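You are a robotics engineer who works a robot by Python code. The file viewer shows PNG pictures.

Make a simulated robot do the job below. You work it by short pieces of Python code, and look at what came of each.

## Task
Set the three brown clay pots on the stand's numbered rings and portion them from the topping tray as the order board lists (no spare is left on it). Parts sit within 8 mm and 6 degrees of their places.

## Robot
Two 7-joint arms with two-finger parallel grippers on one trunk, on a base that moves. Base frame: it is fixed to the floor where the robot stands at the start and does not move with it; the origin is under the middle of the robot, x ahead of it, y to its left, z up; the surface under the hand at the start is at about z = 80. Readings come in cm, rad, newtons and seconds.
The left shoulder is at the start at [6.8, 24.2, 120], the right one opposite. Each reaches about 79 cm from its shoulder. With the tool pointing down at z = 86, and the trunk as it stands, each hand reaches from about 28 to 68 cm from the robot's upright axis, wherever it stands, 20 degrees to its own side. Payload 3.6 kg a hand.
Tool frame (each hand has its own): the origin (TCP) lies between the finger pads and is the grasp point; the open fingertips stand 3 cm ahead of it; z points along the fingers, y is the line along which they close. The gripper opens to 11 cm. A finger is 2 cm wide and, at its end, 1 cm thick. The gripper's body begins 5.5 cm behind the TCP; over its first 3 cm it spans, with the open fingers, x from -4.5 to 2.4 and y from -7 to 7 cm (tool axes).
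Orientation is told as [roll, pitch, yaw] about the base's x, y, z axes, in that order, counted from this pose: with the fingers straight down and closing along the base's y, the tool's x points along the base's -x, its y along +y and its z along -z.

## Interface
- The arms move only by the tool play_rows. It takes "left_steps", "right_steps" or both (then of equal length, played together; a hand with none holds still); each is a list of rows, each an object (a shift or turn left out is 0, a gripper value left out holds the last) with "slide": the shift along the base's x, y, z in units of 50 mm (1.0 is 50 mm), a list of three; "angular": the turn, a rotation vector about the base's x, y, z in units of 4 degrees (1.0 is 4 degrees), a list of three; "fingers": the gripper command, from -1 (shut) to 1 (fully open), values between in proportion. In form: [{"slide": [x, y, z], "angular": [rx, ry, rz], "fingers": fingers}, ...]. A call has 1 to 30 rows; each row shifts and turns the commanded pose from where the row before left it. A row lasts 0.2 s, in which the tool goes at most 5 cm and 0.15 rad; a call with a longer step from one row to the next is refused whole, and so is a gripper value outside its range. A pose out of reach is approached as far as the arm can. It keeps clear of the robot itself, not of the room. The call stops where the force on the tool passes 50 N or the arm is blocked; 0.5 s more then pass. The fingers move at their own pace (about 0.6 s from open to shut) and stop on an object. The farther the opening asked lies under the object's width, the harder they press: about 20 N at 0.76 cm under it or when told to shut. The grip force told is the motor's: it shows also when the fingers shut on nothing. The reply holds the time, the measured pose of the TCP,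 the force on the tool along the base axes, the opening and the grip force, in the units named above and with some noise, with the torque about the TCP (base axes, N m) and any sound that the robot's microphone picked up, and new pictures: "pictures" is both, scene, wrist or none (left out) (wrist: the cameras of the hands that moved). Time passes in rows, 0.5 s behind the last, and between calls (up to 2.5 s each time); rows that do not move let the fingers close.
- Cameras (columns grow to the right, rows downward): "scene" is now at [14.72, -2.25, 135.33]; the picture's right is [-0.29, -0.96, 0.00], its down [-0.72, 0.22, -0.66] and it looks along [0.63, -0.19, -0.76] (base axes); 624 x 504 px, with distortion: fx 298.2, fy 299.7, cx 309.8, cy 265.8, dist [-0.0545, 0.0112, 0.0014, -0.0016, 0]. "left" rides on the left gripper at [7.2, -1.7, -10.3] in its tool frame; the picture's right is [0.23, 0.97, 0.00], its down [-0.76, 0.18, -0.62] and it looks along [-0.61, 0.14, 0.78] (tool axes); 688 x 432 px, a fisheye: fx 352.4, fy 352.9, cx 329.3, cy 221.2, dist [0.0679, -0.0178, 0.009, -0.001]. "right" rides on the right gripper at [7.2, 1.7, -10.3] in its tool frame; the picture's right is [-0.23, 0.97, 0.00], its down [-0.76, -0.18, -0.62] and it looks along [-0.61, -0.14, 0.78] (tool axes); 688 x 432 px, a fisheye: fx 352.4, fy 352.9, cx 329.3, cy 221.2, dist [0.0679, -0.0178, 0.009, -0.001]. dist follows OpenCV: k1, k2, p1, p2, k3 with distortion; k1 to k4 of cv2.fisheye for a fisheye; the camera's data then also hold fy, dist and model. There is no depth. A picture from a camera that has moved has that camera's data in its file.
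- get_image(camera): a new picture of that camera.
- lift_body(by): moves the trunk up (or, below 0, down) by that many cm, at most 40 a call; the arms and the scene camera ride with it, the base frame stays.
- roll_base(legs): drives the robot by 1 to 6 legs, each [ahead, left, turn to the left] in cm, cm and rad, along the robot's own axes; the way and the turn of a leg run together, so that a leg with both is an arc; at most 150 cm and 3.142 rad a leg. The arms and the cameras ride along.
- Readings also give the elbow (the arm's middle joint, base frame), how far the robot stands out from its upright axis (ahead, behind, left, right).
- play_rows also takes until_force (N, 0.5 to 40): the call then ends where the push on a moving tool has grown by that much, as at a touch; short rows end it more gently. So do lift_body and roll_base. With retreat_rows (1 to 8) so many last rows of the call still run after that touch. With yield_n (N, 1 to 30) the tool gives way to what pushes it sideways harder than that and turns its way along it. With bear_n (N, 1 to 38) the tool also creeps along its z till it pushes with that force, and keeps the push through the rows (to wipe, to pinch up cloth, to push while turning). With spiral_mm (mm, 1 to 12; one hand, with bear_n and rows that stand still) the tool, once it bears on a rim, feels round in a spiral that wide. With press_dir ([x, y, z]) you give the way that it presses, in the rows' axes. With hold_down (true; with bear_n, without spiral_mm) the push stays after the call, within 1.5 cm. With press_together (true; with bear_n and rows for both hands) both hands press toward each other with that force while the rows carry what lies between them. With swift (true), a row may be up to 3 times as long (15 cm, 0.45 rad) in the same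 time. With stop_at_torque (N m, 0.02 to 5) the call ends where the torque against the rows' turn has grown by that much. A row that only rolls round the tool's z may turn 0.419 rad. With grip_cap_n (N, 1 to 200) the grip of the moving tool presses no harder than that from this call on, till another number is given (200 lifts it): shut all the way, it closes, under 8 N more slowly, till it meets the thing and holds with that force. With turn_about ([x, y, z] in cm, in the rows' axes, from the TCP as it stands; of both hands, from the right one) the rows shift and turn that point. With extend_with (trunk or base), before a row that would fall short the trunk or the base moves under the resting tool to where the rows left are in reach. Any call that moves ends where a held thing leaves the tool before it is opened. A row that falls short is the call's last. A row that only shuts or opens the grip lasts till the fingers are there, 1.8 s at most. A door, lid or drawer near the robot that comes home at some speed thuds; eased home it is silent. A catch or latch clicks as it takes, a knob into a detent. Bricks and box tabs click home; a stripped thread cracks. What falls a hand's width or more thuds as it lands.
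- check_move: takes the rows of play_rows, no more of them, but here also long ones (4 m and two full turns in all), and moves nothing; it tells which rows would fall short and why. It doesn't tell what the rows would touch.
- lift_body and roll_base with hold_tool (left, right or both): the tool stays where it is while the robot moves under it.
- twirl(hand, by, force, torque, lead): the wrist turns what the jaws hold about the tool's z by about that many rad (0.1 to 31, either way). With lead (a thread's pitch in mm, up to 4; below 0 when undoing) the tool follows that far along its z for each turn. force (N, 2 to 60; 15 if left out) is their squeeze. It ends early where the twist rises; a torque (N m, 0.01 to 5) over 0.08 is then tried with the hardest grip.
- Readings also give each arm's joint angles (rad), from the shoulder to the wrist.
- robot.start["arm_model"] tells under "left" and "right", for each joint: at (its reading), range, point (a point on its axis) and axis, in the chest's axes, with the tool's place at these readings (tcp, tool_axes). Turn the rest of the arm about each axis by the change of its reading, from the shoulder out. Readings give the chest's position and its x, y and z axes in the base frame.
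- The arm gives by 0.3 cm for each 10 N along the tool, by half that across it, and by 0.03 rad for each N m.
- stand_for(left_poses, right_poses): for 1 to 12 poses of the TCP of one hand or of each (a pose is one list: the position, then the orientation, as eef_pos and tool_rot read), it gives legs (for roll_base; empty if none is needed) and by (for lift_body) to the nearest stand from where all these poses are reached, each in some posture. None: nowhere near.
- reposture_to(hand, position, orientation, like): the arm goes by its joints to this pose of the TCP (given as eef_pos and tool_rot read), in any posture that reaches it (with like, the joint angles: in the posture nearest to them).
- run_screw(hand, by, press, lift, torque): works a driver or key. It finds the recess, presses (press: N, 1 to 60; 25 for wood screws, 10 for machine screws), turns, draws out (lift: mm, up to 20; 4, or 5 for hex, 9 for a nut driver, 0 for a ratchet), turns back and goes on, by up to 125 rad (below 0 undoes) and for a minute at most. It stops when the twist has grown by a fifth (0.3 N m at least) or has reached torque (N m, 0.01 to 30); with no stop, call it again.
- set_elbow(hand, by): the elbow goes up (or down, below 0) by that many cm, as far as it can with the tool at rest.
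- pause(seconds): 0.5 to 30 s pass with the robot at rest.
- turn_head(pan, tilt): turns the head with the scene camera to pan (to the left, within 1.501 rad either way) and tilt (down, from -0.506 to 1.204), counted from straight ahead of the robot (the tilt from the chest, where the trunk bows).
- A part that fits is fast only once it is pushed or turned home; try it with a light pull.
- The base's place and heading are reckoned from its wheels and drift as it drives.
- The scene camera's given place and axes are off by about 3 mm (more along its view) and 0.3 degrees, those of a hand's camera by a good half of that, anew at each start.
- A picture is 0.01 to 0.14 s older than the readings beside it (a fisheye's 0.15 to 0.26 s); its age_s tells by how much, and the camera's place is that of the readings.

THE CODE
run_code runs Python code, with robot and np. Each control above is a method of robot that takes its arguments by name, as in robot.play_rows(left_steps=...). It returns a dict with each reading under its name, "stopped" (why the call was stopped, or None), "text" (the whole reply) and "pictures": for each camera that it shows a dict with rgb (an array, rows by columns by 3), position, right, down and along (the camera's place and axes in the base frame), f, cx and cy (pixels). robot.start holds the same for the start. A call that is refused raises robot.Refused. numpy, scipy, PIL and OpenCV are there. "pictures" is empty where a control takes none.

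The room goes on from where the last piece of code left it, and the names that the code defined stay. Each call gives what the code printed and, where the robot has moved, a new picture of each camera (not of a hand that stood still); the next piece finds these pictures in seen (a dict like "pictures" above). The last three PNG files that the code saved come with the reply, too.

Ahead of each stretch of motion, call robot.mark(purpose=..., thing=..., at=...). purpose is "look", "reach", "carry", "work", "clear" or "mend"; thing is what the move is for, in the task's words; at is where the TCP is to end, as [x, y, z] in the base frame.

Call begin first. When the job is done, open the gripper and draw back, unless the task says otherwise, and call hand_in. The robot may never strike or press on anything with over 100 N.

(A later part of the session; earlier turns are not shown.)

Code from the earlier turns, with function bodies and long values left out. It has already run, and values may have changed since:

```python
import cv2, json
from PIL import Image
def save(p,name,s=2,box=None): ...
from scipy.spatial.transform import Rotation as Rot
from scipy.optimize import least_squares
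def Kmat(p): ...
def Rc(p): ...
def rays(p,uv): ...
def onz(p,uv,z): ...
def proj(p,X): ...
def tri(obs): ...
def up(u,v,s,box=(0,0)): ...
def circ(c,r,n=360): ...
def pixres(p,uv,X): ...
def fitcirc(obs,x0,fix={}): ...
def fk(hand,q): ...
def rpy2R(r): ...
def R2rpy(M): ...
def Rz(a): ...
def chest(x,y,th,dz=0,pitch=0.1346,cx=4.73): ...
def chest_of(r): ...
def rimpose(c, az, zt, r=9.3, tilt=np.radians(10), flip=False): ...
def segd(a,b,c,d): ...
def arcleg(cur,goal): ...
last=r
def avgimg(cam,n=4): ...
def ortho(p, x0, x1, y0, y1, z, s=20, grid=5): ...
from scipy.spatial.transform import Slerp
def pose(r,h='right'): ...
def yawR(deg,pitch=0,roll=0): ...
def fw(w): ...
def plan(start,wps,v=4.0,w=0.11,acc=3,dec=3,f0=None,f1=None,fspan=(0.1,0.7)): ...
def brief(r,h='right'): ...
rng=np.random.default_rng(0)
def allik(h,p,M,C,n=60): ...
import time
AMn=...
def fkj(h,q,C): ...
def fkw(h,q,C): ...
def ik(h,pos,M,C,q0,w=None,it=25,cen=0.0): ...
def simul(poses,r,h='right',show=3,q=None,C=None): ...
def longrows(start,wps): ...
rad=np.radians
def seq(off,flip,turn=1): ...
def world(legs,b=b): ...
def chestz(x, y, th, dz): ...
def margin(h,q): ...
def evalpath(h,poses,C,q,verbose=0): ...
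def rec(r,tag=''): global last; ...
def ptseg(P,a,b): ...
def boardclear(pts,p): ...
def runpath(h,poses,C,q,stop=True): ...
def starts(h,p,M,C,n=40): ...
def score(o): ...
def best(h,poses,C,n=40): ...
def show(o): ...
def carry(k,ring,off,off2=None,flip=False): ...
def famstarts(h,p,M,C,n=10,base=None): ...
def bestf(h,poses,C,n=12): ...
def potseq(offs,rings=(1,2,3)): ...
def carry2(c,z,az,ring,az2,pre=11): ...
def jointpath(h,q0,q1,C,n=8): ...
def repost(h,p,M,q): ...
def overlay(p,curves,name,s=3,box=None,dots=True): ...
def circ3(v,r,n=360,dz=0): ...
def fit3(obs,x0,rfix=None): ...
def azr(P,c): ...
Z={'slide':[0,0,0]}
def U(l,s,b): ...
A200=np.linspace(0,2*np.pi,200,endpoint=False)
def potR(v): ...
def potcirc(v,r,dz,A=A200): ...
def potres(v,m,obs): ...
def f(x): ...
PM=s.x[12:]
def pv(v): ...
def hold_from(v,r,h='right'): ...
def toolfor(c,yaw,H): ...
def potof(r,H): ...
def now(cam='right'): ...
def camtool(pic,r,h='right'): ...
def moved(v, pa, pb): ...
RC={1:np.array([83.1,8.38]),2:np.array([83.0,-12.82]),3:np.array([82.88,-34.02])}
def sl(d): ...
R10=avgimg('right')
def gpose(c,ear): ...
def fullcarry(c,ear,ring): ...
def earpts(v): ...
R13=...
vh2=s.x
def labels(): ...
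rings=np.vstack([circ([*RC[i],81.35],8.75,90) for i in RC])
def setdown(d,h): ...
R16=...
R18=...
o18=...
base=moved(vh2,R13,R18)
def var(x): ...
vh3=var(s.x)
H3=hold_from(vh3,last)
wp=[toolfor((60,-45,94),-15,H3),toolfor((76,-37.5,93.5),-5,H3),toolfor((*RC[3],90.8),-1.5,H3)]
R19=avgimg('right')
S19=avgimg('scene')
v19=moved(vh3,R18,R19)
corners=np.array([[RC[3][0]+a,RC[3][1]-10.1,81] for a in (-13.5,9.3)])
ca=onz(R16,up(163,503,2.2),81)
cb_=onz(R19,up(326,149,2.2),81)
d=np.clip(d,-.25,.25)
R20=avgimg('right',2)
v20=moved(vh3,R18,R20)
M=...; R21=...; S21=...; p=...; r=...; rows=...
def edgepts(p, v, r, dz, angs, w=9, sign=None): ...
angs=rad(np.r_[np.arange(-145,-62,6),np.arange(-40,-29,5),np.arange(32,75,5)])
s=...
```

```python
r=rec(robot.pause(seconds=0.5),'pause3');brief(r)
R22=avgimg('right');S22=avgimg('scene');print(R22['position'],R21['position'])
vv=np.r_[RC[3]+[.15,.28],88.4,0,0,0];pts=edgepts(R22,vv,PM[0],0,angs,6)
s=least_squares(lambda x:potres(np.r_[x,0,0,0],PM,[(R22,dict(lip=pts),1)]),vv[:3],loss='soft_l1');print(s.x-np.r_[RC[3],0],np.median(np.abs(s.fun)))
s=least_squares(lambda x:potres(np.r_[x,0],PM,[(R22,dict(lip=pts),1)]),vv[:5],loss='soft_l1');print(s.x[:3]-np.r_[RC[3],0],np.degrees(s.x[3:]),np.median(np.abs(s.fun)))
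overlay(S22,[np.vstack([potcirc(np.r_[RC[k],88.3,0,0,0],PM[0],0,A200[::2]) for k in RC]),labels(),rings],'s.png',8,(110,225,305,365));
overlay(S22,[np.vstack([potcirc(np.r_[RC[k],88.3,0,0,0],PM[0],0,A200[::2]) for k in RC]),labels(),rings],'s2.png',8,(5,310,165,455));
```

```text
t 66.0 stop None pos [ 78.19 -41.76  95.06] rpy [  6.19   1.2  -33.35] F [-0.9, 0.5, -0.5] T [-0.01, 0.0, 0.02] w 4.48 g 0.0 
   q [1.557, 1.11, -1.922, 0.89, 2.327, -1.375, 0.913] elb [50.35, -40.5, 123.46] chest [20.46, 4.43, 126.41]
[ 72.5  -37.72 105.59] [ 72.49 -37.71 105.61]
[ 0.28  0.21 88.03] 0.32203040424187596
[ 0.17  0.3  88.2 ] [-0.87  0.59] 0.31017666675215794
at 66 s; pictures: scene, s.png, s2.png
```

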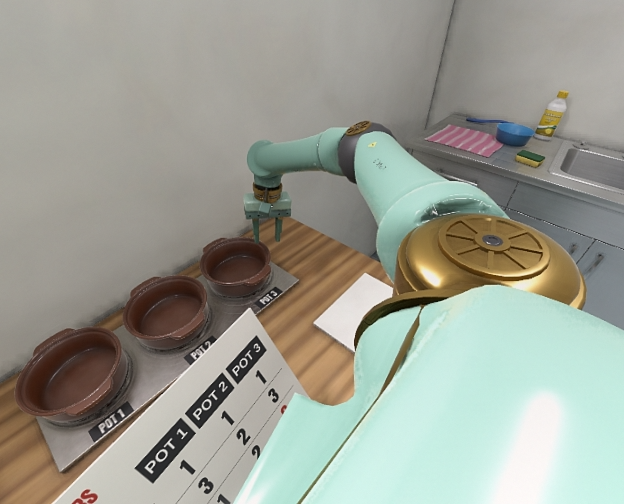

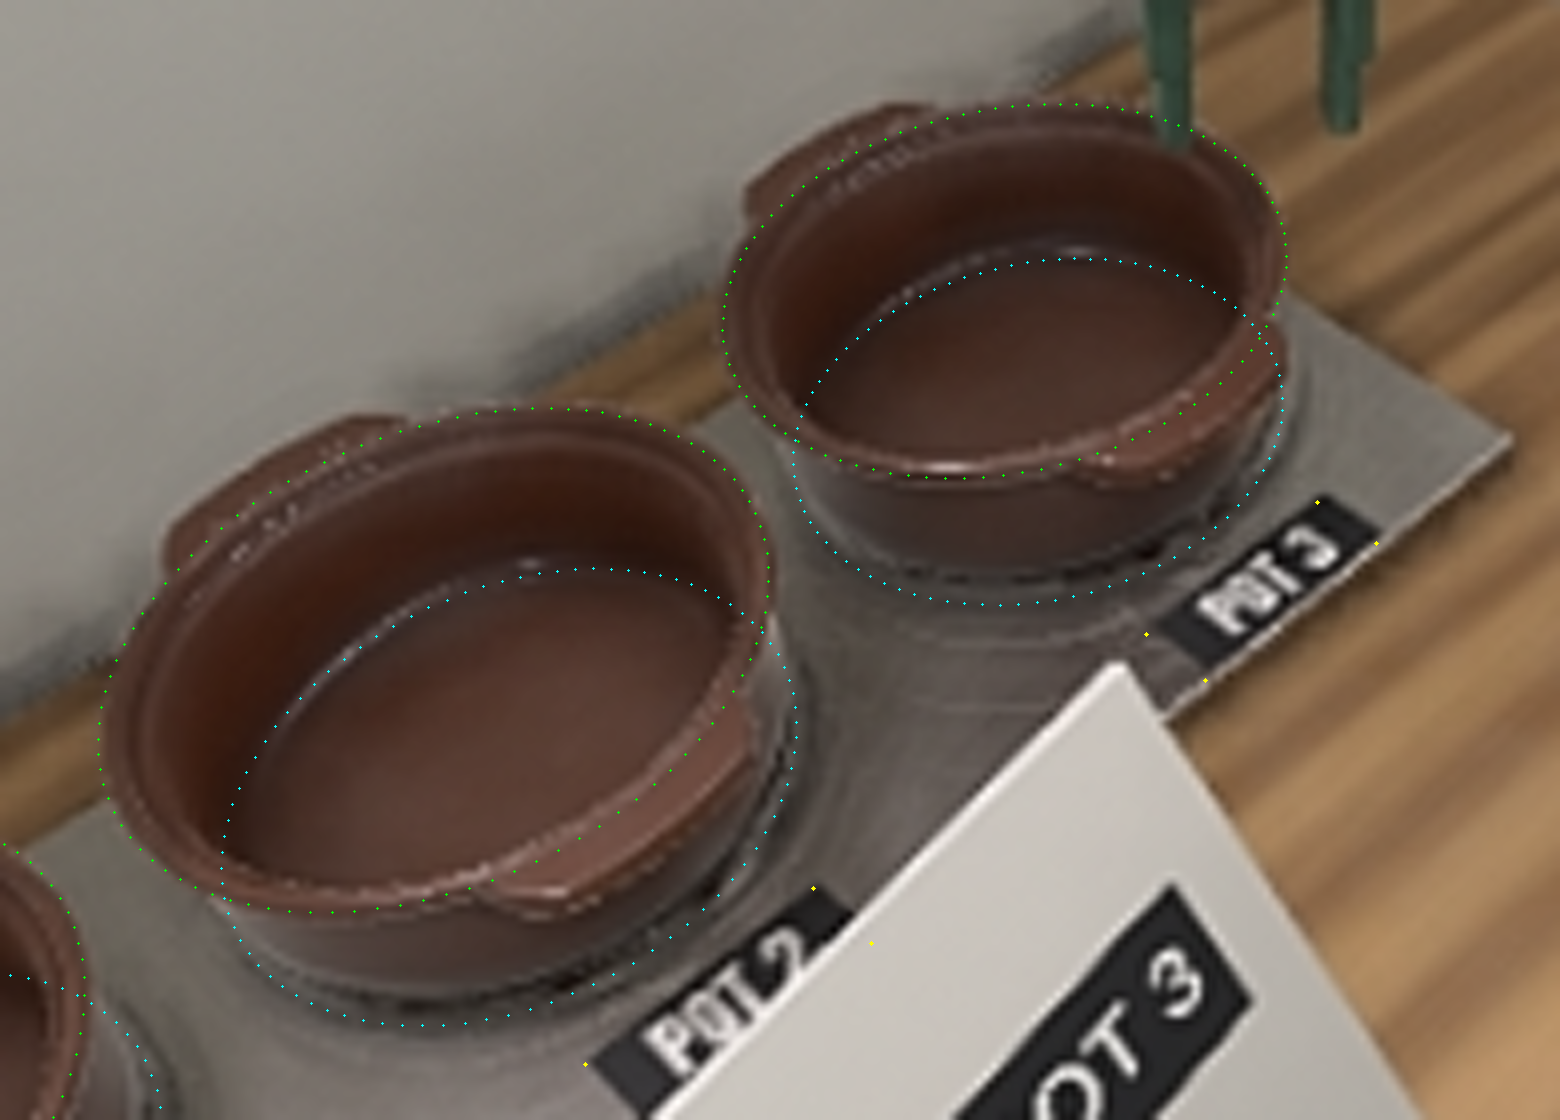

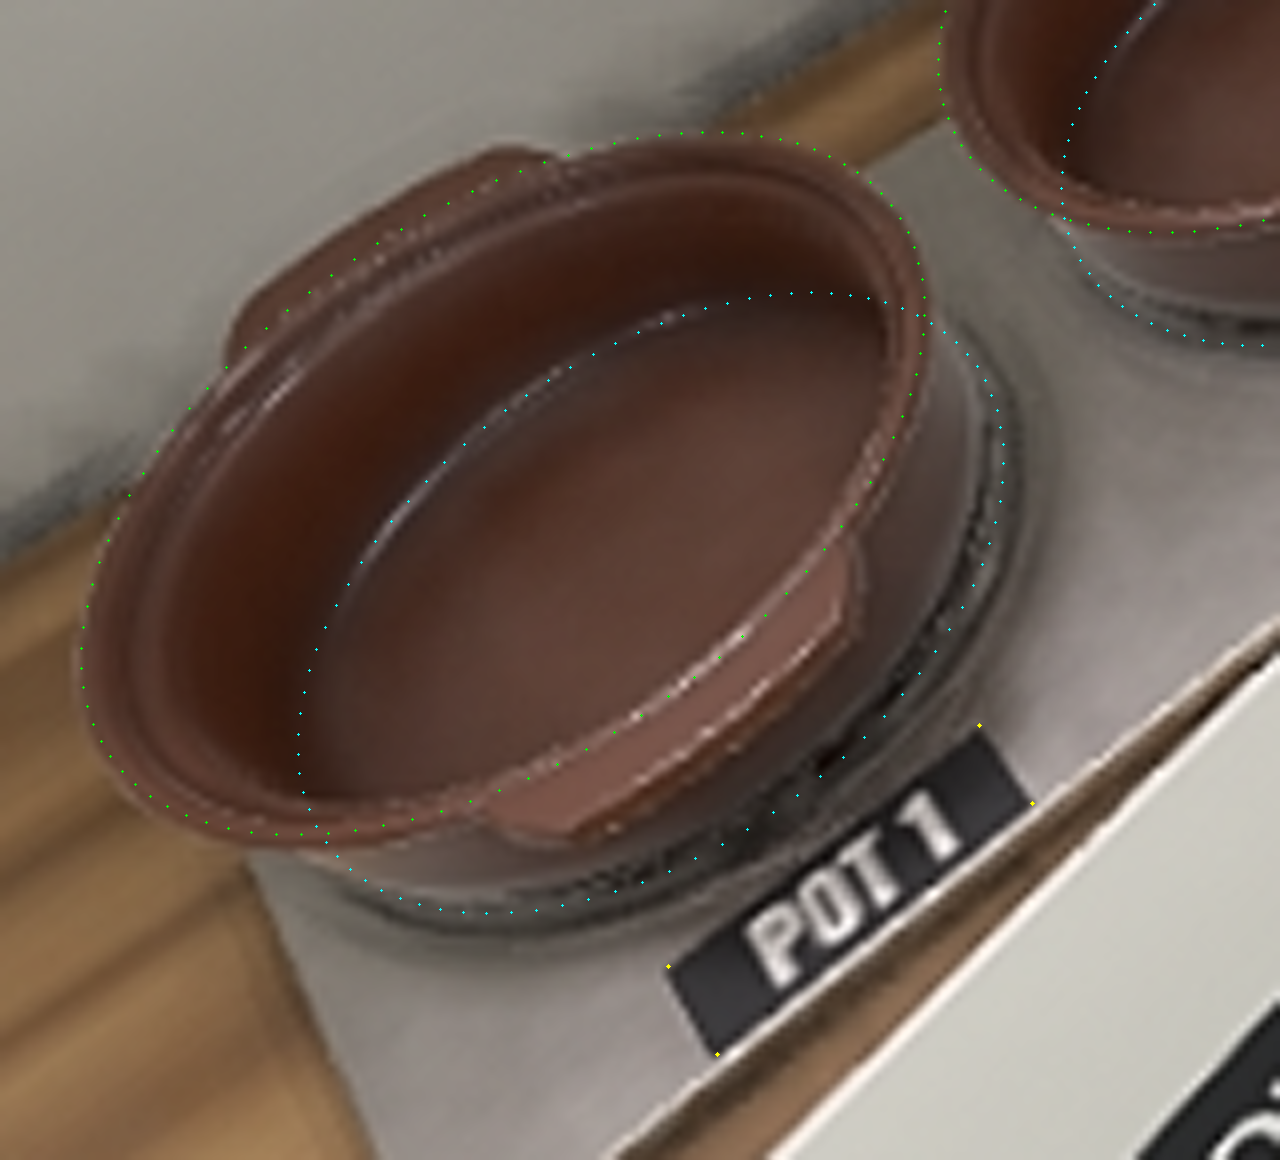

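```python
IT=dict(fA=(55,49.7),cA=(54.8,43.5),kA=(54,35.3),e4=(62,50.2),e3=(62,45),e2=(62,39.5),e1=(62,34.2),kC=(70.5,50.7),n3=(70.5,45),n2=(70.5,39.2),n1=(70.5,33.3),
 f3=(77,50.8),cD=(77,45),f2=(77,37.6),f1=(77,33.2),f7=(82,51.4),f6=(82,47.3),f5=(82,42),kD=(81.5,37.4),f4=(82,32.5),n4=(86.5,51),c4=(86.5,45),c3=(86.5,39),f8=(86.5,32.2))
def leanR(yaw,tilt,az):  # fingers lean by tilt toward azimuth az
    return Rot.from_rotvec(rad(tilt)*np.array([np.sin(rad(az)),-np.cos(rad(az)),0])).as_matrix()@yawR(yaw)
def tipz(tip,M): return np.array(tip,float)-3*M[:,2]
def shoulder(h,C): return C[0]+C[1]@AMn[h]['p'][1]
def trip(h,C,item,pot,D=56,yaw=0):
    Sh=shoulder(h,C);xy=IT[item]
    for t in (0,5,10,15,20):
        Mg=leanR(yaw,t,yaw);pg=tipz([*xy,81.2],Mg)
        if np.linalg.norm(pg-19*Mg[:,2]-Sh)<D: break
    d=RC[pot]-Sh[:2];az=np.degrees(np.arctan2(d[1],d[0]));u=d/np.linalg.norm(d)
    for t2 in (0,5,10,15,20,25,30):
        Mp=leanR(az*(t2>0)*.8,t2,az);pp=tipz([*(RC[pot]-u*1.5),82.6],Mp)
        if np.linalg.norm(pp-19*Mp[:,2]-Sh)<D: break
    up_=pp-Mp[:,2]*9
    mid=np.array([min(pg[0],up_[0],76)*.3+0.7*76,(pg[1]+up_[1])/2,95.5])
    Mm=Slerp([0,1],Rot.from_matrix([Mg,Mp]))(.5).as_matrix()
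    return plan((pg,Mg),[(pg-Mg[:,2]*8,Mg),(mid,Mm),(up_,Mp),(pp,Mp)],v=5,w=.15,acc=1,dec=1)[1],t,t2
def famstarts(h,p,M,C,n=10):
    out=[]
    for i in range(n):
        q0=np.array([rng.uniform(0.3,2.3),rng.uniform(0.0,2.0),rng.uniform(-2.3,-0.8),1.4,rng.uniform(1.4,2.5),-rng.uniform(.8,2),rng.uniform(-1,2.5)])
        q,e=ik(h,p,M,C,q0,it=30)
        if e<0.1 and margin(h,q).min()>0.08 and q[2]<0 and q[5]<0 and all(np.abs(q-o).max()>0.1 for o in out): out.append(q)
    return out
t0=time.time()
for h,ths,sgn in [('right',(20,30,40,50),1),('left',(-20,-30,-40,-50),-1)]:
  for th in ths:
    for ys in (3,9,15):
      for dz in (6,):
        C=chestz(17.5,0,th,dz);y0=ys-shoulder(h,C)[1];C=chestz(17.5,y0,th,dz);s=''
        for it in ('e1','e2','f1','f2','f4','cA','cD'):
            ps,t,t2=trip(h,C,it,3);o=bestf(h,ps,C,10);s+=' %s %5.2f/%2d'%(it,score(o) if o else -9,t)
        print(h,th,ys,round(y0,1),dz,s,t2)
print(time.time()-t0)
```

```text
right 20 3 24.0 6  e1  0.56/ 0 e2  0.56/ 0 f1  0.56/15 f2  0.50/20 f4  0.56/20 cA  0.45/ 0 cD -9.00/20 30
right 20 9 30.0 6  e1  0.03/ 0 e2  0.03/ 0 f1  0.03/ 5 f2  0.03/15 f4  0.03/20 cA  0.03/ 0 cD  0.03/20 30
right 20 15 36.0 6  e1 -9.00/ 0 e2 -9.00/ 0 f1 -9.00/ 0 f2 -9.00/ 5 f4 -9.00/10 cA -9.00/ 0 cD -9.00/15 30
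right 30 3 21.4 6  e1  0.61/ 0 e2  0.76/ 0 f1  0.63/ 5 f2  0.75/20 f4  0.80/20 cA  0.40/ 0 cD  0.40/20 25
right 30 9 27.4 6  e1  0.32/ 0 e2  0.29/ 0 f1  0.27/ 0 f2  0.42/ 5 f4  0.41/10 cA  0.18/ 0 cD  0.39/20 30
right 30 15 33.4 6  e1 -9.00/ 0 e2 -9.00/ 0 f1 -9.00/ 0 f2 -9.00/ 0 f4 -9.00/ 0 cA -9.00/ 0 cD -9.00/ 5 30
right 40 3 18.3 6  e1  0.70/ 0 e2  0.46/ 0 f1  0.77/ 0 f2  0.75/10 f4  0.79/10 cA  0.37/ 0 cD  0.66/20 20
right 40 9 24.3 6  e1  0.09/ 0 e2  0.13/ 0 f1  0.05/ 0 f2  0.04/ 0 f4  0.18/ 0 cA  0.10/ 0 cD  0.23/15 30
right 40 15 30.3 6  e1  0.01/ 0 e2 -0.02/ 0 f1  0.00/ 0 f2  0.01/ 0 f4  0.01/ 0 cA  0.00/ 0 cD  0.01/ 0 30
right 50 3 14.7 6  e1  0.48/ 0 e2  0.56/ 0 f1  0.52/ 0 f2  0.59/ 5 f4  0.61/ 5 cA  0.45/ 0 cD  0.43/20 15
right 50 9 20.7 6  e1  0.19/ 0 e2  0.24/ 0 f1  0.28/ 0 f2  0.15/ 0 f4  0.34/ 0 cA  0.22/ 0 cD  0.36/ 5 25
right 50 15 26.7 6  e1  0.07/ 0 e2  0.58/ 0 f1  0.57/ 0 f2  0.07/ 0 f4  0.11/ 0 cA  0.13/ 0 cD  0.59/ 0 30
left -20 3 -18.0 6  e1  0.60/ 0 e2  0.61/ 0 f1  0.58/15 f2  0.49/20 f4  0.72/20 cA  0.29/ 0 cD -9.00/20 30
left -20 9 -12.0 6  e1  0.03/ 0 e2  0.03/ 0 f1  0.03/ 5 f2  0.03/15 f4  0.03/20 cA  0.03/ 0 cD  0.03/20 30
left -20 15 -6.0 6  e1 -9.00/ 0 e2 -9.00/ 0 f1 -9.00/ 0 f2 -9.00/ 5 f4 -9.00/10 cA -9.00/ 0 cD -9.00/15 30
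left -30 3 -15.4 6  e1  0.53/ 0 e2  0.49/ 0 f1  0.87/ 5 f2  0.33/20 f4  0.65/20 cA  0.73/ 0 cD -9.00/20 25
left -30 9 -9.4 6  e1  0.63/ 0 e2  0.63/ 0 f1  0.79/ 0 f2  0.49/ 5 f4  0.67/10 cA  0.43/ 0 cD -9.00/20 30
left -30 15 -3.4 6  e1 -9.00/ 0 e2 -9.00/ 0 f1 -9.00/ 0 f2 -9.00/ 0 f4 -9.00/ 5 cA -9.00/ 0 cD -9.00/ 5 30
left -40 3 -12.2 6  e1  0.66/ 0 e2  0.52/ 0 f1  0.88/ 0 f2 -9.00/10 f4  0.68/10 cA  0.31/ 0 cD  0.30/20 20
left -40 9 -6.2 6  e1  0.72/ 0 e2  0.70/ 0 f1  0.89/ 0 f2  0.59/ 0 f4  0.97/ 0 cA  0.43/ 0 cD  0.49/15 30
left -40 15 -0.2 6  e1  0.32/ 0 e2  0.31/ 0 f1  0.33/ 0 f2  0.29/ 0 f4  0.34/ 0 cA  0.31/ 0 cD  0.31/ 0 30
left -50 3 -8.6 6  e1  0.37/ 0 e2  0.40/ 0 f1  0.46/ 0 f2  0.39/ 5 f4  0.28/ 5 cA -9.00/ 0 cD  0.65/20 15
left -50 9 -2.6 6  e1  0.71/ 0 e2  0.41/ 0 f1  0.77/ 0 f2  0.62/ 0 f4  0.88/ 0 cA -9.00/ 0 cD  0.66/ 5 25
left -50 15 3.4 6  e1  0.57/ 0 e2  0.65/ 0 f1  0.64/ 0 f2  0.60/ 0 f4  0.73/ 0 cA  0.15/ 0 cD  0.49/ 0 30
34.065999031066895
at 66 s; pictures: none, as the robot has not moved
```

```python
L4=avgimg('left',6);save(L4,'l.png',6,(150,35,380,275))
t0=time.time()
def trip(h,C,item,pot,D=56.5,yaw=0,tmax=20):
    Sh=shoulder(h,C);xy=IT[item]
    for t in (0,5,10,15,20):
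        Mg=leanR(yaw,t,yaw);pg=tipz([*xy,81.2],Mg)
        if np.linalg.norm(pg-19*Mg[:,2]-Sh)<D: break
    d=RC[pot]-Sh[:2];az=np.degrees(np.arctan2(d[1],d[0]));u=d/np.linalg.norm(d)
    for t2 in range(0,tmax+1,5):
        Mp=leanR(az*(t2>0)*.8,t2,az);pp=tipz([*(RC[pot]-u*1.5),82.6],Mp)
        if np.linalg.norm(pp-19*Mp[:,2]-Sh)<D: break
    up_=pp-Mp[:,2]*9
    mid=np.array([78,(pg[1]+up_[1])/2,96.5])
    Mm=Slerp([0,1],Rot.from_matrix([Mg,Mp]))(.5).as_matrix()
    return plan((pg,Mg),[(pg-Mg[:,2]*8,Mg),(mid,Mm),(up_,Mp),(pp,Mp)],v=5,w=.15,acc=1,dec=1)[1],t,t2
for th in (30,38,46):
    for ys in (-1,2,5):
      for dz in (6,):
        C=chestz(18,0,th,dz);y0=ys-shoulder('right',C)[1];C=chestz(18,y0,th,dz);s=''
        for it in ('e1','e2','f1','f2','f4','cA','cD'):
            ps,t,t2=trip('right',C,it,3);o=bestf('right',ps,C,16);s+=' %s %s/%2d'%(it,'%.2f,%4.1f'%(o['m'],o['cl']) if o else 'none',t)
        print(th,ys,round(y0,1),dz,s,t2)
print(time.time()-t0)
```

```text
30 -1 17.4 6  e1 0.22,14.0/ 0 e2 0.43,11.9/ 0 f1 0.29,13.0/15 f2 0.19,12.4/20 f4 0.39,12.0/20 cA 0.36,10.0/ 0 cD none/20 15
30 2 20.4 6  e1 0.27,13.4/ 0 e2 0.24,12.9/ 0 f1 0.45,12.3/ 5 f2 0.37,12.0/15 f4 0.39,12.3/20 cA 0.37,10.7/ 0 cD none/20 20
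30 5 23.4 6  e1 0.55,11.4/ 0 e2 0.45,11.9/ 0 f1 0.56,11.9/ 0 f2 0.54,11.7/10 f4 0.62,10.1/15 cA 0.44,11.1/ 0 cD 0.44,10.3/20 20
38 -1 14.9 6  e1 0.48,11.2/ 0 e2 0.28,12.0/ 0 f1 0.37,12.5/ 5 f2 0.30,12.0/20 f4 0.44,12.0/20 cA 0.08,11.1/ 0 cD none/20 10
38 2 17.9 6  e1 0.28,12.1/ 0 e2 0.28,11.7/ 0 f1 0.45,11.9/ 0 f2 0.37,11.8/10 f4 0.36,12.4/10 cA 0.17,11.4/ 0 cD 0.45,10.2/20 15
38 5 20.9 6  e1 0.49, 9.9/ 0 e2 0.45,10.0/ 0 f1 0.52,10.8/ 0 f2 0.44,11.4/ 5 f4 0.52,11.5/ 5 cA 0.15,11.2/ 0 cD 0.48,10.4/20 20
46 -1 12.2 6  e1 0.16,10.4/ 0 e2 0.18,11.2/ 0 f1 0.17,12.7/ 0 f2 0.16,12.1/15 f4 0.16,11.9/15 cA 0.15, 8.7/ 0 cD 0.15, 9.7/20 5
46 2 15.2 6  e1 0.11,11.0/ 0 e2 0.17,10.1/ 0 f1 0.20, 9.1/ 0 f2 0.15,11.4/ 5 f4 0.15,12.0/ 5 cA 0.15, 8.4/ 0 cD 0.15,10.5/20 10
46 5 18.2 6  e1 0.19, 8.0/ 0 e2 0.06,10.6/ 0 f1 0.10, 9.9/ 0 f2 0.08,10.2/ 0 f4 0.10, 9.9/ 0 cA 0.07,10.3/ 0 cD 0.13, 9.2/20 15
18.951204776763916
at 66 s; pictures: l.png
```

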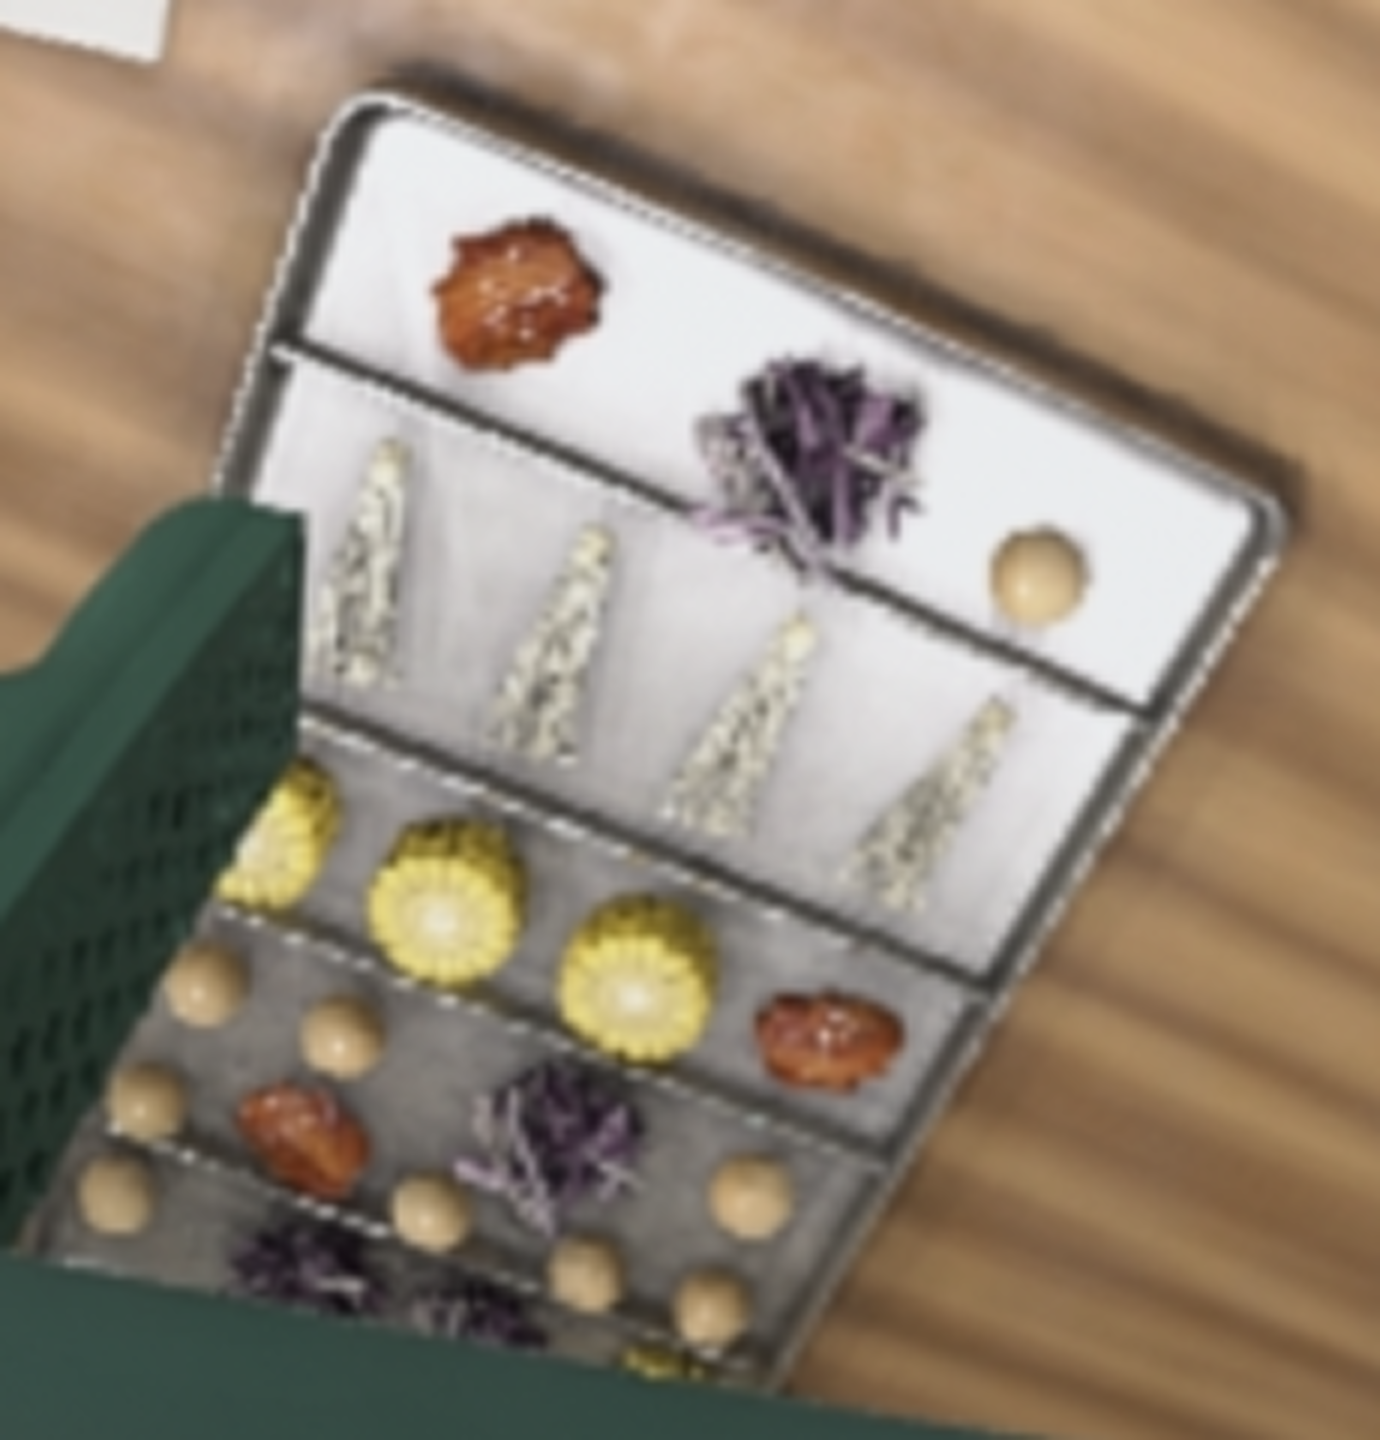

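```python
def trips(C,items,pot,h='right'):
    allp=[];prev=None
    for it in items:
        ps,t,t2=trip(h,C,it,pot)
        if prev is not None: allp+=ps[::-1][1:]
        allp+=ps;prev=it
    return allp
def swivel(h,q,C,dz):
    q=np.array(q,float);p,M,pts=fkw(h,q,C);z0=pts[3][2]
    for i in range(200):
        _,_,pt,ax=fkj(h,q,C);J=np.vstack([np.cross(ax,p-pt).T,30*ax.T]);n=np.linalg.svd(J)[2][-1]
        e=z0+dz-pt[3][2]
        if abs(e)<.1: break
        dzq=sum(n[j]*np.cross(ax[j],pt[3]-pt[j])[2] for j in range(3))
        if abs(dzq)<.3: break
        q,_=ik(h,p,M,C,q+n*np.clip(e/dzq,-.05,.05))
    return q
Cn=chest_of(last);b=last['robot x, y, heading']
for st in [(17.8,21,33),(17.8,22.5,30),(17.8,19.5,35),(17.8,19,31)]:
    C1=chestz(*st,6.3);T=Cn[1]@C1[1].T
    goal=(np.array([62,38,107.]),yawR(0));gnow=(Cn[0]+T@(goal[0]-C1[0]),T@goal[1])
    rows,ps=plan(pose(last),[((74,-25,102),yawR(-28)),gnow],v=4.5)
    q=runpath('right',ps,Cn,np.array(last['right_joint angles']))['Q'][-1]
    seq=trips(C1,['cA','f1','f2','f4','e1','e2'],3);first=plan(goal,[(seq[0][0]+[0,0,9],None),seq[0]])[1]
    print(st,'shoulder',shoulder('right',C1),'q',q,'elb',fkw('right',q,C1)[2][3])
    for dz in (4,2,0,-2,-4):
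        q2=swivel('right',q,C1,dz);o=runpath('right',first+seq,C1,q2);print('   ',dz,show(o))
```

```text
(17.8, 21, 33) shoulder [ 35.15   3.43 126.35] q [ 1.95  0.43 -1.96  1.71  2.25 -1.52  2.22] elb [ 64.86  10.23 133.68]
    4 none
    2 none
    0 none
    -2 none
    -4 none
(17.8, 22.5, 30) shoulder [ 34.21   4.04 126.35] q [ 1.94  0.4  -1.95  1.71  2.25 -1.52  2.19] elb [ 64.07  10.15 133.63]
    4 none
    2 none
    0 none
    -2 none
    -4 none
(17.8, 19.5, 35) shoulder [ 35.76   2.54 126.35] q [ 1.95  0.43 -1.96  1.7   2.25 -1.52  2.23] elb [ 65.24  10.26 133.65]
    4 sc -0.16 m 0.02 cl 4.7 dq 0.33 q0 [ 2.1   0.35 -2.18  1.7   2.34 -1.32  2.1 ] q1 [ 2.94  2.2  -2.55  0.99  1.14 -1.31  0.74]
    2 sc -0.16 m 0.02 cl 4.7 dq 0.52 q0 [ 2.02  0.4  -2.07  1.7   2.29 -1.42  2.17] q1 [ 2.94  2.2  -2.55  0.99  1.14 -1.31  0.74]
    0 sc -0.16 m 0.02 cl 4.7 dq 0.69 q0 [ 1.95  0.43 -1.96  1.7   2.25 -1.52  2.23] q1 [ 2.94  2.2  -2.55  0.99  1.14 -1.31  0.74]
    -2 sc -0.16 m 0.02 cl 4.7 dq 0.70 q0 [ 1.87  0.46 -1.86  1.7   2.22 -1.62  2.29] q1 [ 2.94  2.2  -2.55  0.99  1.14 -1.31  0.74]
    -4 sc -0.16 m 0.02 cl 4.7 dq 0.76 q0 [ 1.79  0.47 -1.76  1.7   2.2  -1.72  2.34] q1 [ 2.94  2.2  -2.55  0.99  1.14 -1.31  0.74]
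(17.8, 19, 31) shoulder [ 34.53   0.83 126.35] q [ 1.92  0.32 -1.94  1.59  2.28 -1.53  2.18] elb [ 63.67  10.04 133.3 ]
    4 none
    2 none
    0 none
    -2 none
    -4 none
at 66 s; pictures: none, as the robot has not moved
```

```python
for st in [(17.8,21,33),(17.8,22.5,30),(17.8,20,30),(17.8,22,26)]:
    C1=chestz(*st,6.3);q,_=ik('right',goal[0],goal[1],C1,[1.95,.43,-1.96,1.71,2.25,-1.52,2.22])
    print(st,shoulder('right',C1))
    seqs={it:trip('right',C1,it,3)[0] for it in ['cA','f1','f2','f4','e1','e2']}
    for dz in (-6,-8,-10,-12,-14,-16):
        q2=swivel('right',q,C1,dz);s=''
        for it in seqs:
            first=plan(goal,[(seqs[it][0][0]+[0,0,9],None),seqs[it][0]])[1]
            o=runpath('right',first+seqs[it],C1,q2);s+=' %s %s'%(it,'%.2f,%4.1f'%(o['m'],o['cl']) if o else '   none  ')
        print('   ',dz,s)
C1=chestz(17.8,21,33,6.3);ps=trip('right',C1,'e1',3)[0];o=bestf('right',ps,C1,30);evalpath('right',ps,C1,o['Q'][0],2)
```

```text
(17.8, 21, 33) [ 35.15   3.43 126.35]
    -6  cA 0.34,11.1 f1 0.46,12.2 f2 0.38,12.2 f4 0.39,12.5 e1 0.39,12.2 e2 0.39,11.8
    -8  cA 0.49, 9.9 f1 0.57,11.3 f2 0.57,11.2 f4 0.57,11.5 e1 0.57,10.7 e2 0.57,10.4
    -10  cA 0.46, 8.3 f1 0.52,10.3 f2 0.52,10.2 f4 0.52,10.4 e1 0.52, 9.1 e2 0.52, 9.0
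    -12  cA 0.41, 6.4 f1 0.46, 9.2 f2 0.46, 9.1 f4 0.46, 9.2 e1 0.46, 7.3 e2 0.46, 7.4
    -14  cA 0.36, 4.4 f1 0.39, 8.1 f2 0.39, 8.0 f4 0.39, 8.0 e1 0.39, 5.2 e2 0.39, 5.4
    -16  cA 0.29, 1.8 f1 0.31, 5.5 f2 0.31, 6.1 f4 0.31, 5.4 e1 0.31, 2.3 e2 0.31, 2.8
(17.8, 22.5, 30) [ 34.21   4.04 126.35]
    -6  cA 0.49,10.7 f1 0.59,11.9 f2 0.50,11.8 f4 0.53,12.0 e1 0.54,11.7 e2 0.54,11.4
    -8  cA 0.52, 9.4 f1 0.59,10.8 f2 0.59,10.8 f4 0.59,11.1 e1 0.59,10.2 e2 0.59,10.0
    -10  cA 0.48, 7.6 f1 0.54, 9.7 f2 0.54, 9.7 f4 0.54,10.0 e1 0.54, 8.6 e2 0.54, 8.5
    -12  cA 0.44, 5.8 f1 0.48, 8.6 f2 0.48, 8.5 f4 0.48, 9.0 e1 0.48, 6.6 e2 0.48, 6.7
    -14  cA 0.38, 3.5 f1 0.42, 7.0 f2 0.42, 6.9 f4 0.42, 7.7 e1 0.42, 4.1 e2 0.42, 4.5
    -16  cA 0.32, 1.1 f1 0.34, 5.2 f2 0.34, 5.1 f4 0.34, 5.1 e1 0.34, 1.4 e2 0.34, 2.0
(17.8, 20, 30) [ 34.21   1.54 126.35]
    -6  cA 0.46,10.0 f1 0.59,11.7 f2 0.48,11.6 f4 0.51,11.8 e1 0.58,11.4 e2 0.58,11.0
    -8  cA 0.47, 8.7 f1 0.61,10.6 f2 0.61,10.6 f4 0.61,10.8 e1 0.61, 9.9 e2 0.61, 9.6
    -10  cA 0.47, 7.0 f1 0.55, 9.5 f2 0.55, 9.3 f4 0.55, 9.8 e1 0.55, 8.1 e2 0.55, 8.0
    -12  cA 0.46, 5.2 f1 0.49, 8.1 f2 0.49, 8.0 f4 0.49, 8.6 e1 0.49, 6.0 e2 0.49, 6.1
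    -14  cA 0.40, 3.1 f1 0.42, 6.5 f2 0.42, 6.5 f4 0.42, 7.3 e1 0.42, 3.6 e2 0.42, 4.1
    -16  cA 0.33, 1.0 f1 0.34, 4.0 f2 0.34, 4.2 f4 0.34, 4.3 e1 0.34, 0.9 e2 0.34, 1.7
(17.8, 22, 26) [ 32.88   2.44 126.35]
    -6  cA 0.44, 9.5 f1 0.68,11.2 f2 0.56,11.0 f4 0.64,11.4 e1 0.68,10.8 e2 0.58,10.3
    -8  cA 0.45, 8.0 f1 0.64,10.0 f2 0.56, 9.8 f4 0.64,10.3 e1 0.64, 9.0 e2 0.59, 8.8
    -10  cA 0.45, 6.3 f1 0.58, 8.7 f2 0.56, 8.6 f4 0.58, 9.2 e1 0.58, 7.0 e2 0.58, 7.1
    -12  cA 0.44, 4.5 f1 0.53, 7.3 f2 0.53, 7.3 f4 0.53, 8.0 e1 0.53, 4.9 e2 0.53, 5.3
    -14  cA 0.42, 2.5 f1 0.46, 5.8 f2 0.46, 5.9 f4 0.46, 6.6 e1 0.46, 2.4 e2 0.46, 3.2
    -16  cA 0.36, 1.2 f1 0.37, 2.6 f2 0.37, 2.9 f4 0.36, 3.1 e1 0.38, 0.3 e2 0.38, 0.9
0 [62.  34.2 84.2] 0.0 [ 1.21  0.5  -1.69  1.55  1.59 -1.48  2.15] [ 63.48   7.16 113.47] 11.9
2 [62.67 33.28 93.27] 0.0 [ 1.39  0.59 -1.67  1.76  1.78 -1.66  2.32] [ 65.49   5.42 118.75] 15.8
4 [67.95 25.44 95.14] 0.0 [ 1.42  0.83 -1.67  1.86  1.78 -1.67  2.26] [ 65.49  -2.1  120.75] 16.9
6 [72.78 17.1  95.95] 0.0 [ 1.42  1.07 -1.64  1.87  1.76 -1.65  2.09] [ 63.59  -9.   122.  ] 17.4
8 [76.67  8.27 96.39] 0.0 [ 1.4   1.27 -1.62  1.84  1.73 -1.58  1.89] [ 60.58 -14.62 123.16] 18.0
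10 [78.07 -1.24 96.48] 0.0 [ 1.36  1.48 -1.62  1.82  1.68 -1.47  1.71] [ 56.44 -19.5  124.57] 17.9
12 [ 78.18 -10.9   96.22] 0.0 [ 1.33  1.67 -1.65  1.76  1.63 -1.3   1.51] [ 52.13 -22.92 126.14] 17.2
14 [ 78.24 -20.55  95.64] 0.0 [ 1.31  1.78 -1.71  1.61  1.64 -1.12  1.27] [ 49.19 -24.58 127.17] 16.8
16 [ 78.43 -30.07  94.11] 0.0 [ 1.3   1.79 -1.83  1.35  1.71 -0.89  1.03] [ 48.69 -24.83 127.04] 17.3
18 [ 80.89 -32.46  85.42] 0.0 [ 1.17  1.46 -2.13  0.9   2.22 -0.54  0.59] [ 55.63 -19.94 122.23] 14.0
at 66 s; pictures: none, as the robot has not moved
```

```python
ST1=(17.8,21.5,33);C1=chestz(*ST1,6.3);T=Cn[1]@C1[1].T
goal=(np.array([61,38,107.]),yawR(0));gnow=(Cn[0]+T@(goal[0]-C1[0]),T@goal[1])
q,_=ik('right',goal[0],goal[1],C1,[1.95,.43,-1.96,1.71,2.25,-1.52,2.22]);qg=swivel('right',q,C1,-5.3);print(gnow[0],np.degrees(R2rpy(gnow[1])),qg)
jointpath('right',last['right_joint angles'],qg,Cn,9)
b=np.array(last['robot x, y, heading']);leg=arcleg(b,[ST1[0],ST1[1],rad(ST1[2])]);print(leg)
for t in np.linspace(0,1,6):
    w_=world([[a*t for a in leg]],b);Ct=chestz(*w_,6.3);p,M,pts=fkw('right',qg,Ct);pl=fkw('left',last['left_joint angles'],Ct);print(w_,p,pts[3],round(boardclear(pts,p),1),pl[0],pl[2][3])
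```

```text
[ 63.71   5.16 106.89] [ -0.01   0.02 -19.1 ] [ 1.75  0.49 -1.7   1.76  2.19 -1.77  2.39]
   [ 78.15 -41.96  95.04] [  6.31   1.2  -33.32] [ 50.25 -40.65 123.6 ] 26.5
   [ 79.28 -34.01  95.81] [  6.74   4.28 -31.71] [ 51.97 -38.82 123.91] 25.6
   [ 79.32 -26.43  96.99] [  6.35   6.55 -29.94] [ 53.54 -36.86 124.33] 24.4
   [ 78.38 -19.37  98.46] [  5.35   7.89 -28.1 ] [ 54.94 -34.79 124.85] 22.8
   [ 76.59 -12.95 100.12] [  4.     8.21 -26.27] [ 56.16 -32.63 125.45] 21.8
   [ 74.07  -7.26 101.87] [  2.55   7.5  -24.44] [ 57.18 -30.39 126.14] 21.5
   [ 70.99  -2.34 103.62] [  1.25   5.83 -22.64] [ 58.01 -28.08 126.89] 20.6
   [ 67.49   1.78 105.31] [  0.33   3.28 -20.85] [ 58.63 -25.72 127.7 ] 18.2
   [ 63.72   5.12 106.89] [ -0.     0.03 -19.11] [ 59.05 -23.32 128.55] 15.7
[7.765418911065056, 15.810203268427866, 0.3369586531581288]
[16.94  3.99 13.69] [ 63.17   5.25 107.  ] [ 58.38 -23.18 128.66] 15.3 [ 41.51  44.47 120.1 ] [ 19.06  59.71 129.12]
[17.58  7.45 17.55] [ 63.62  11.82 107.  ] [ 60.76 -16.87 128.66] 16.4 [ 39.37  49.49 120.1 ] [ 15.94  63.19 129.12]
[17.99 10.95 21.42] [ 63.63  18.41 107.  ] [ 62.71 -10.41 128.66] 17.2 [ 36.9   54.36 120.1 ] [ 12.6   66.45 129.12]
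[18.17 14.47 25.28] [ 63.2   24.98 107.  ] [ 64.22  -3.83 128.66] 17.6 [ 34.11  59.06 120.1 ] [  9.05  69.48 129.12]
[18.1  17.99 29.14] [ 62.33  31.51 107.  ] [ 65.29   2.84 128.66] 18.3 [ 31.    63.55 120.1 ] [  5.3   72.27 129.12]
[17.8 21.5 33. ] [ 61.01  37.97 107.  ] [ 65.9    9.56 128.66] 20.8 [ 27.6   67.82 120.1 ] [  1.37  74.79 129.12]
at 66 s; pictures: none, as the robot has not moved
```

```python
robot.mark(purpose='reach',thing='red cabbage',at=[61,38,107])
r=rec(repost('right',gnow[0],gnow[1],qg),'totray');brief(r)
if not r['stopped']:
    r=robot.turn_head(pan=-0.6,tilt=0.88)
    leg=arcleg(r['robot x, y, heading'],[ST1[0],ST1[1],rad(ST1[2])])
    r=rec(robot.roll_base(legs=[leg]),'stand3');brief(r);print(r['robot x, y, heading'])
```

```text
t 68.1 stop None pos [ 63.8    5.36 106.82] rpy [ -0.29  -0.06 -18.91] F [-0.3, -0.2, -0.6] T [0.01, -0.01, 0.0] w 4.48 g 0.0 
   q [1.759, 0.482, -1.712, 1.756, 2.19, -1.768, 2.386] elb [59.03, -23.07, 128.87] chest [20.5, 4.45, 126.42]
t 71.6 stop None pos [ 61.46  38.02 106.84] rpy [ 0.    0.11 -0.06] F [-0.3, 0.2, 0.3] T [-0.01, 0.02, 0.02] w 4.48 g 0.1 
   q [1.756, 0.487, -1.709, 1.759, 2.185, -1.763, 2.382] elb [66.13, 9.61, 128.74] chest [20.61, 23.46, 126.46]
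[18.04, 21.78, 0.57]
at 72 s; pictures: scene, right, left
```

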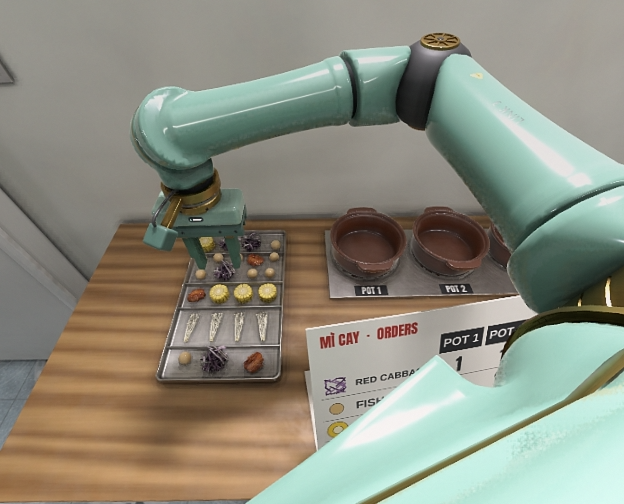

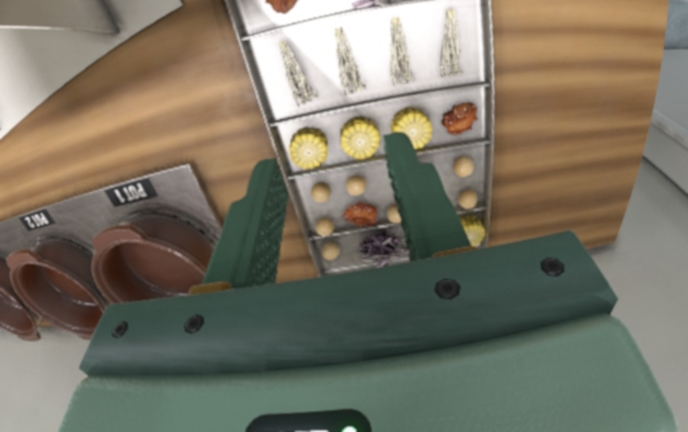

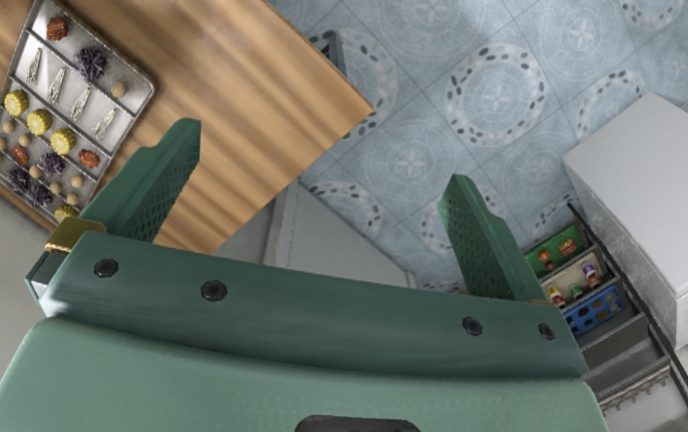

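```python
RT=avgimg('right',5);ST=avgimg('scene',5);LT=avgimg('left',5)
save(RT,'r.png',5,(215,0,510,290));save(ST,'s.png',8,(145,220,300,390));save(LT,'l.png',6,(0,0,170,235))
print(RT['position'],ST['position'],LT['position'])
```

```text
[ 54.23  39.7  117.13] [ 29.89  24.2  141.49] [ 22.97  62.57 130.34]
at 72 s; pictures: r.png, s.png, l.png
```

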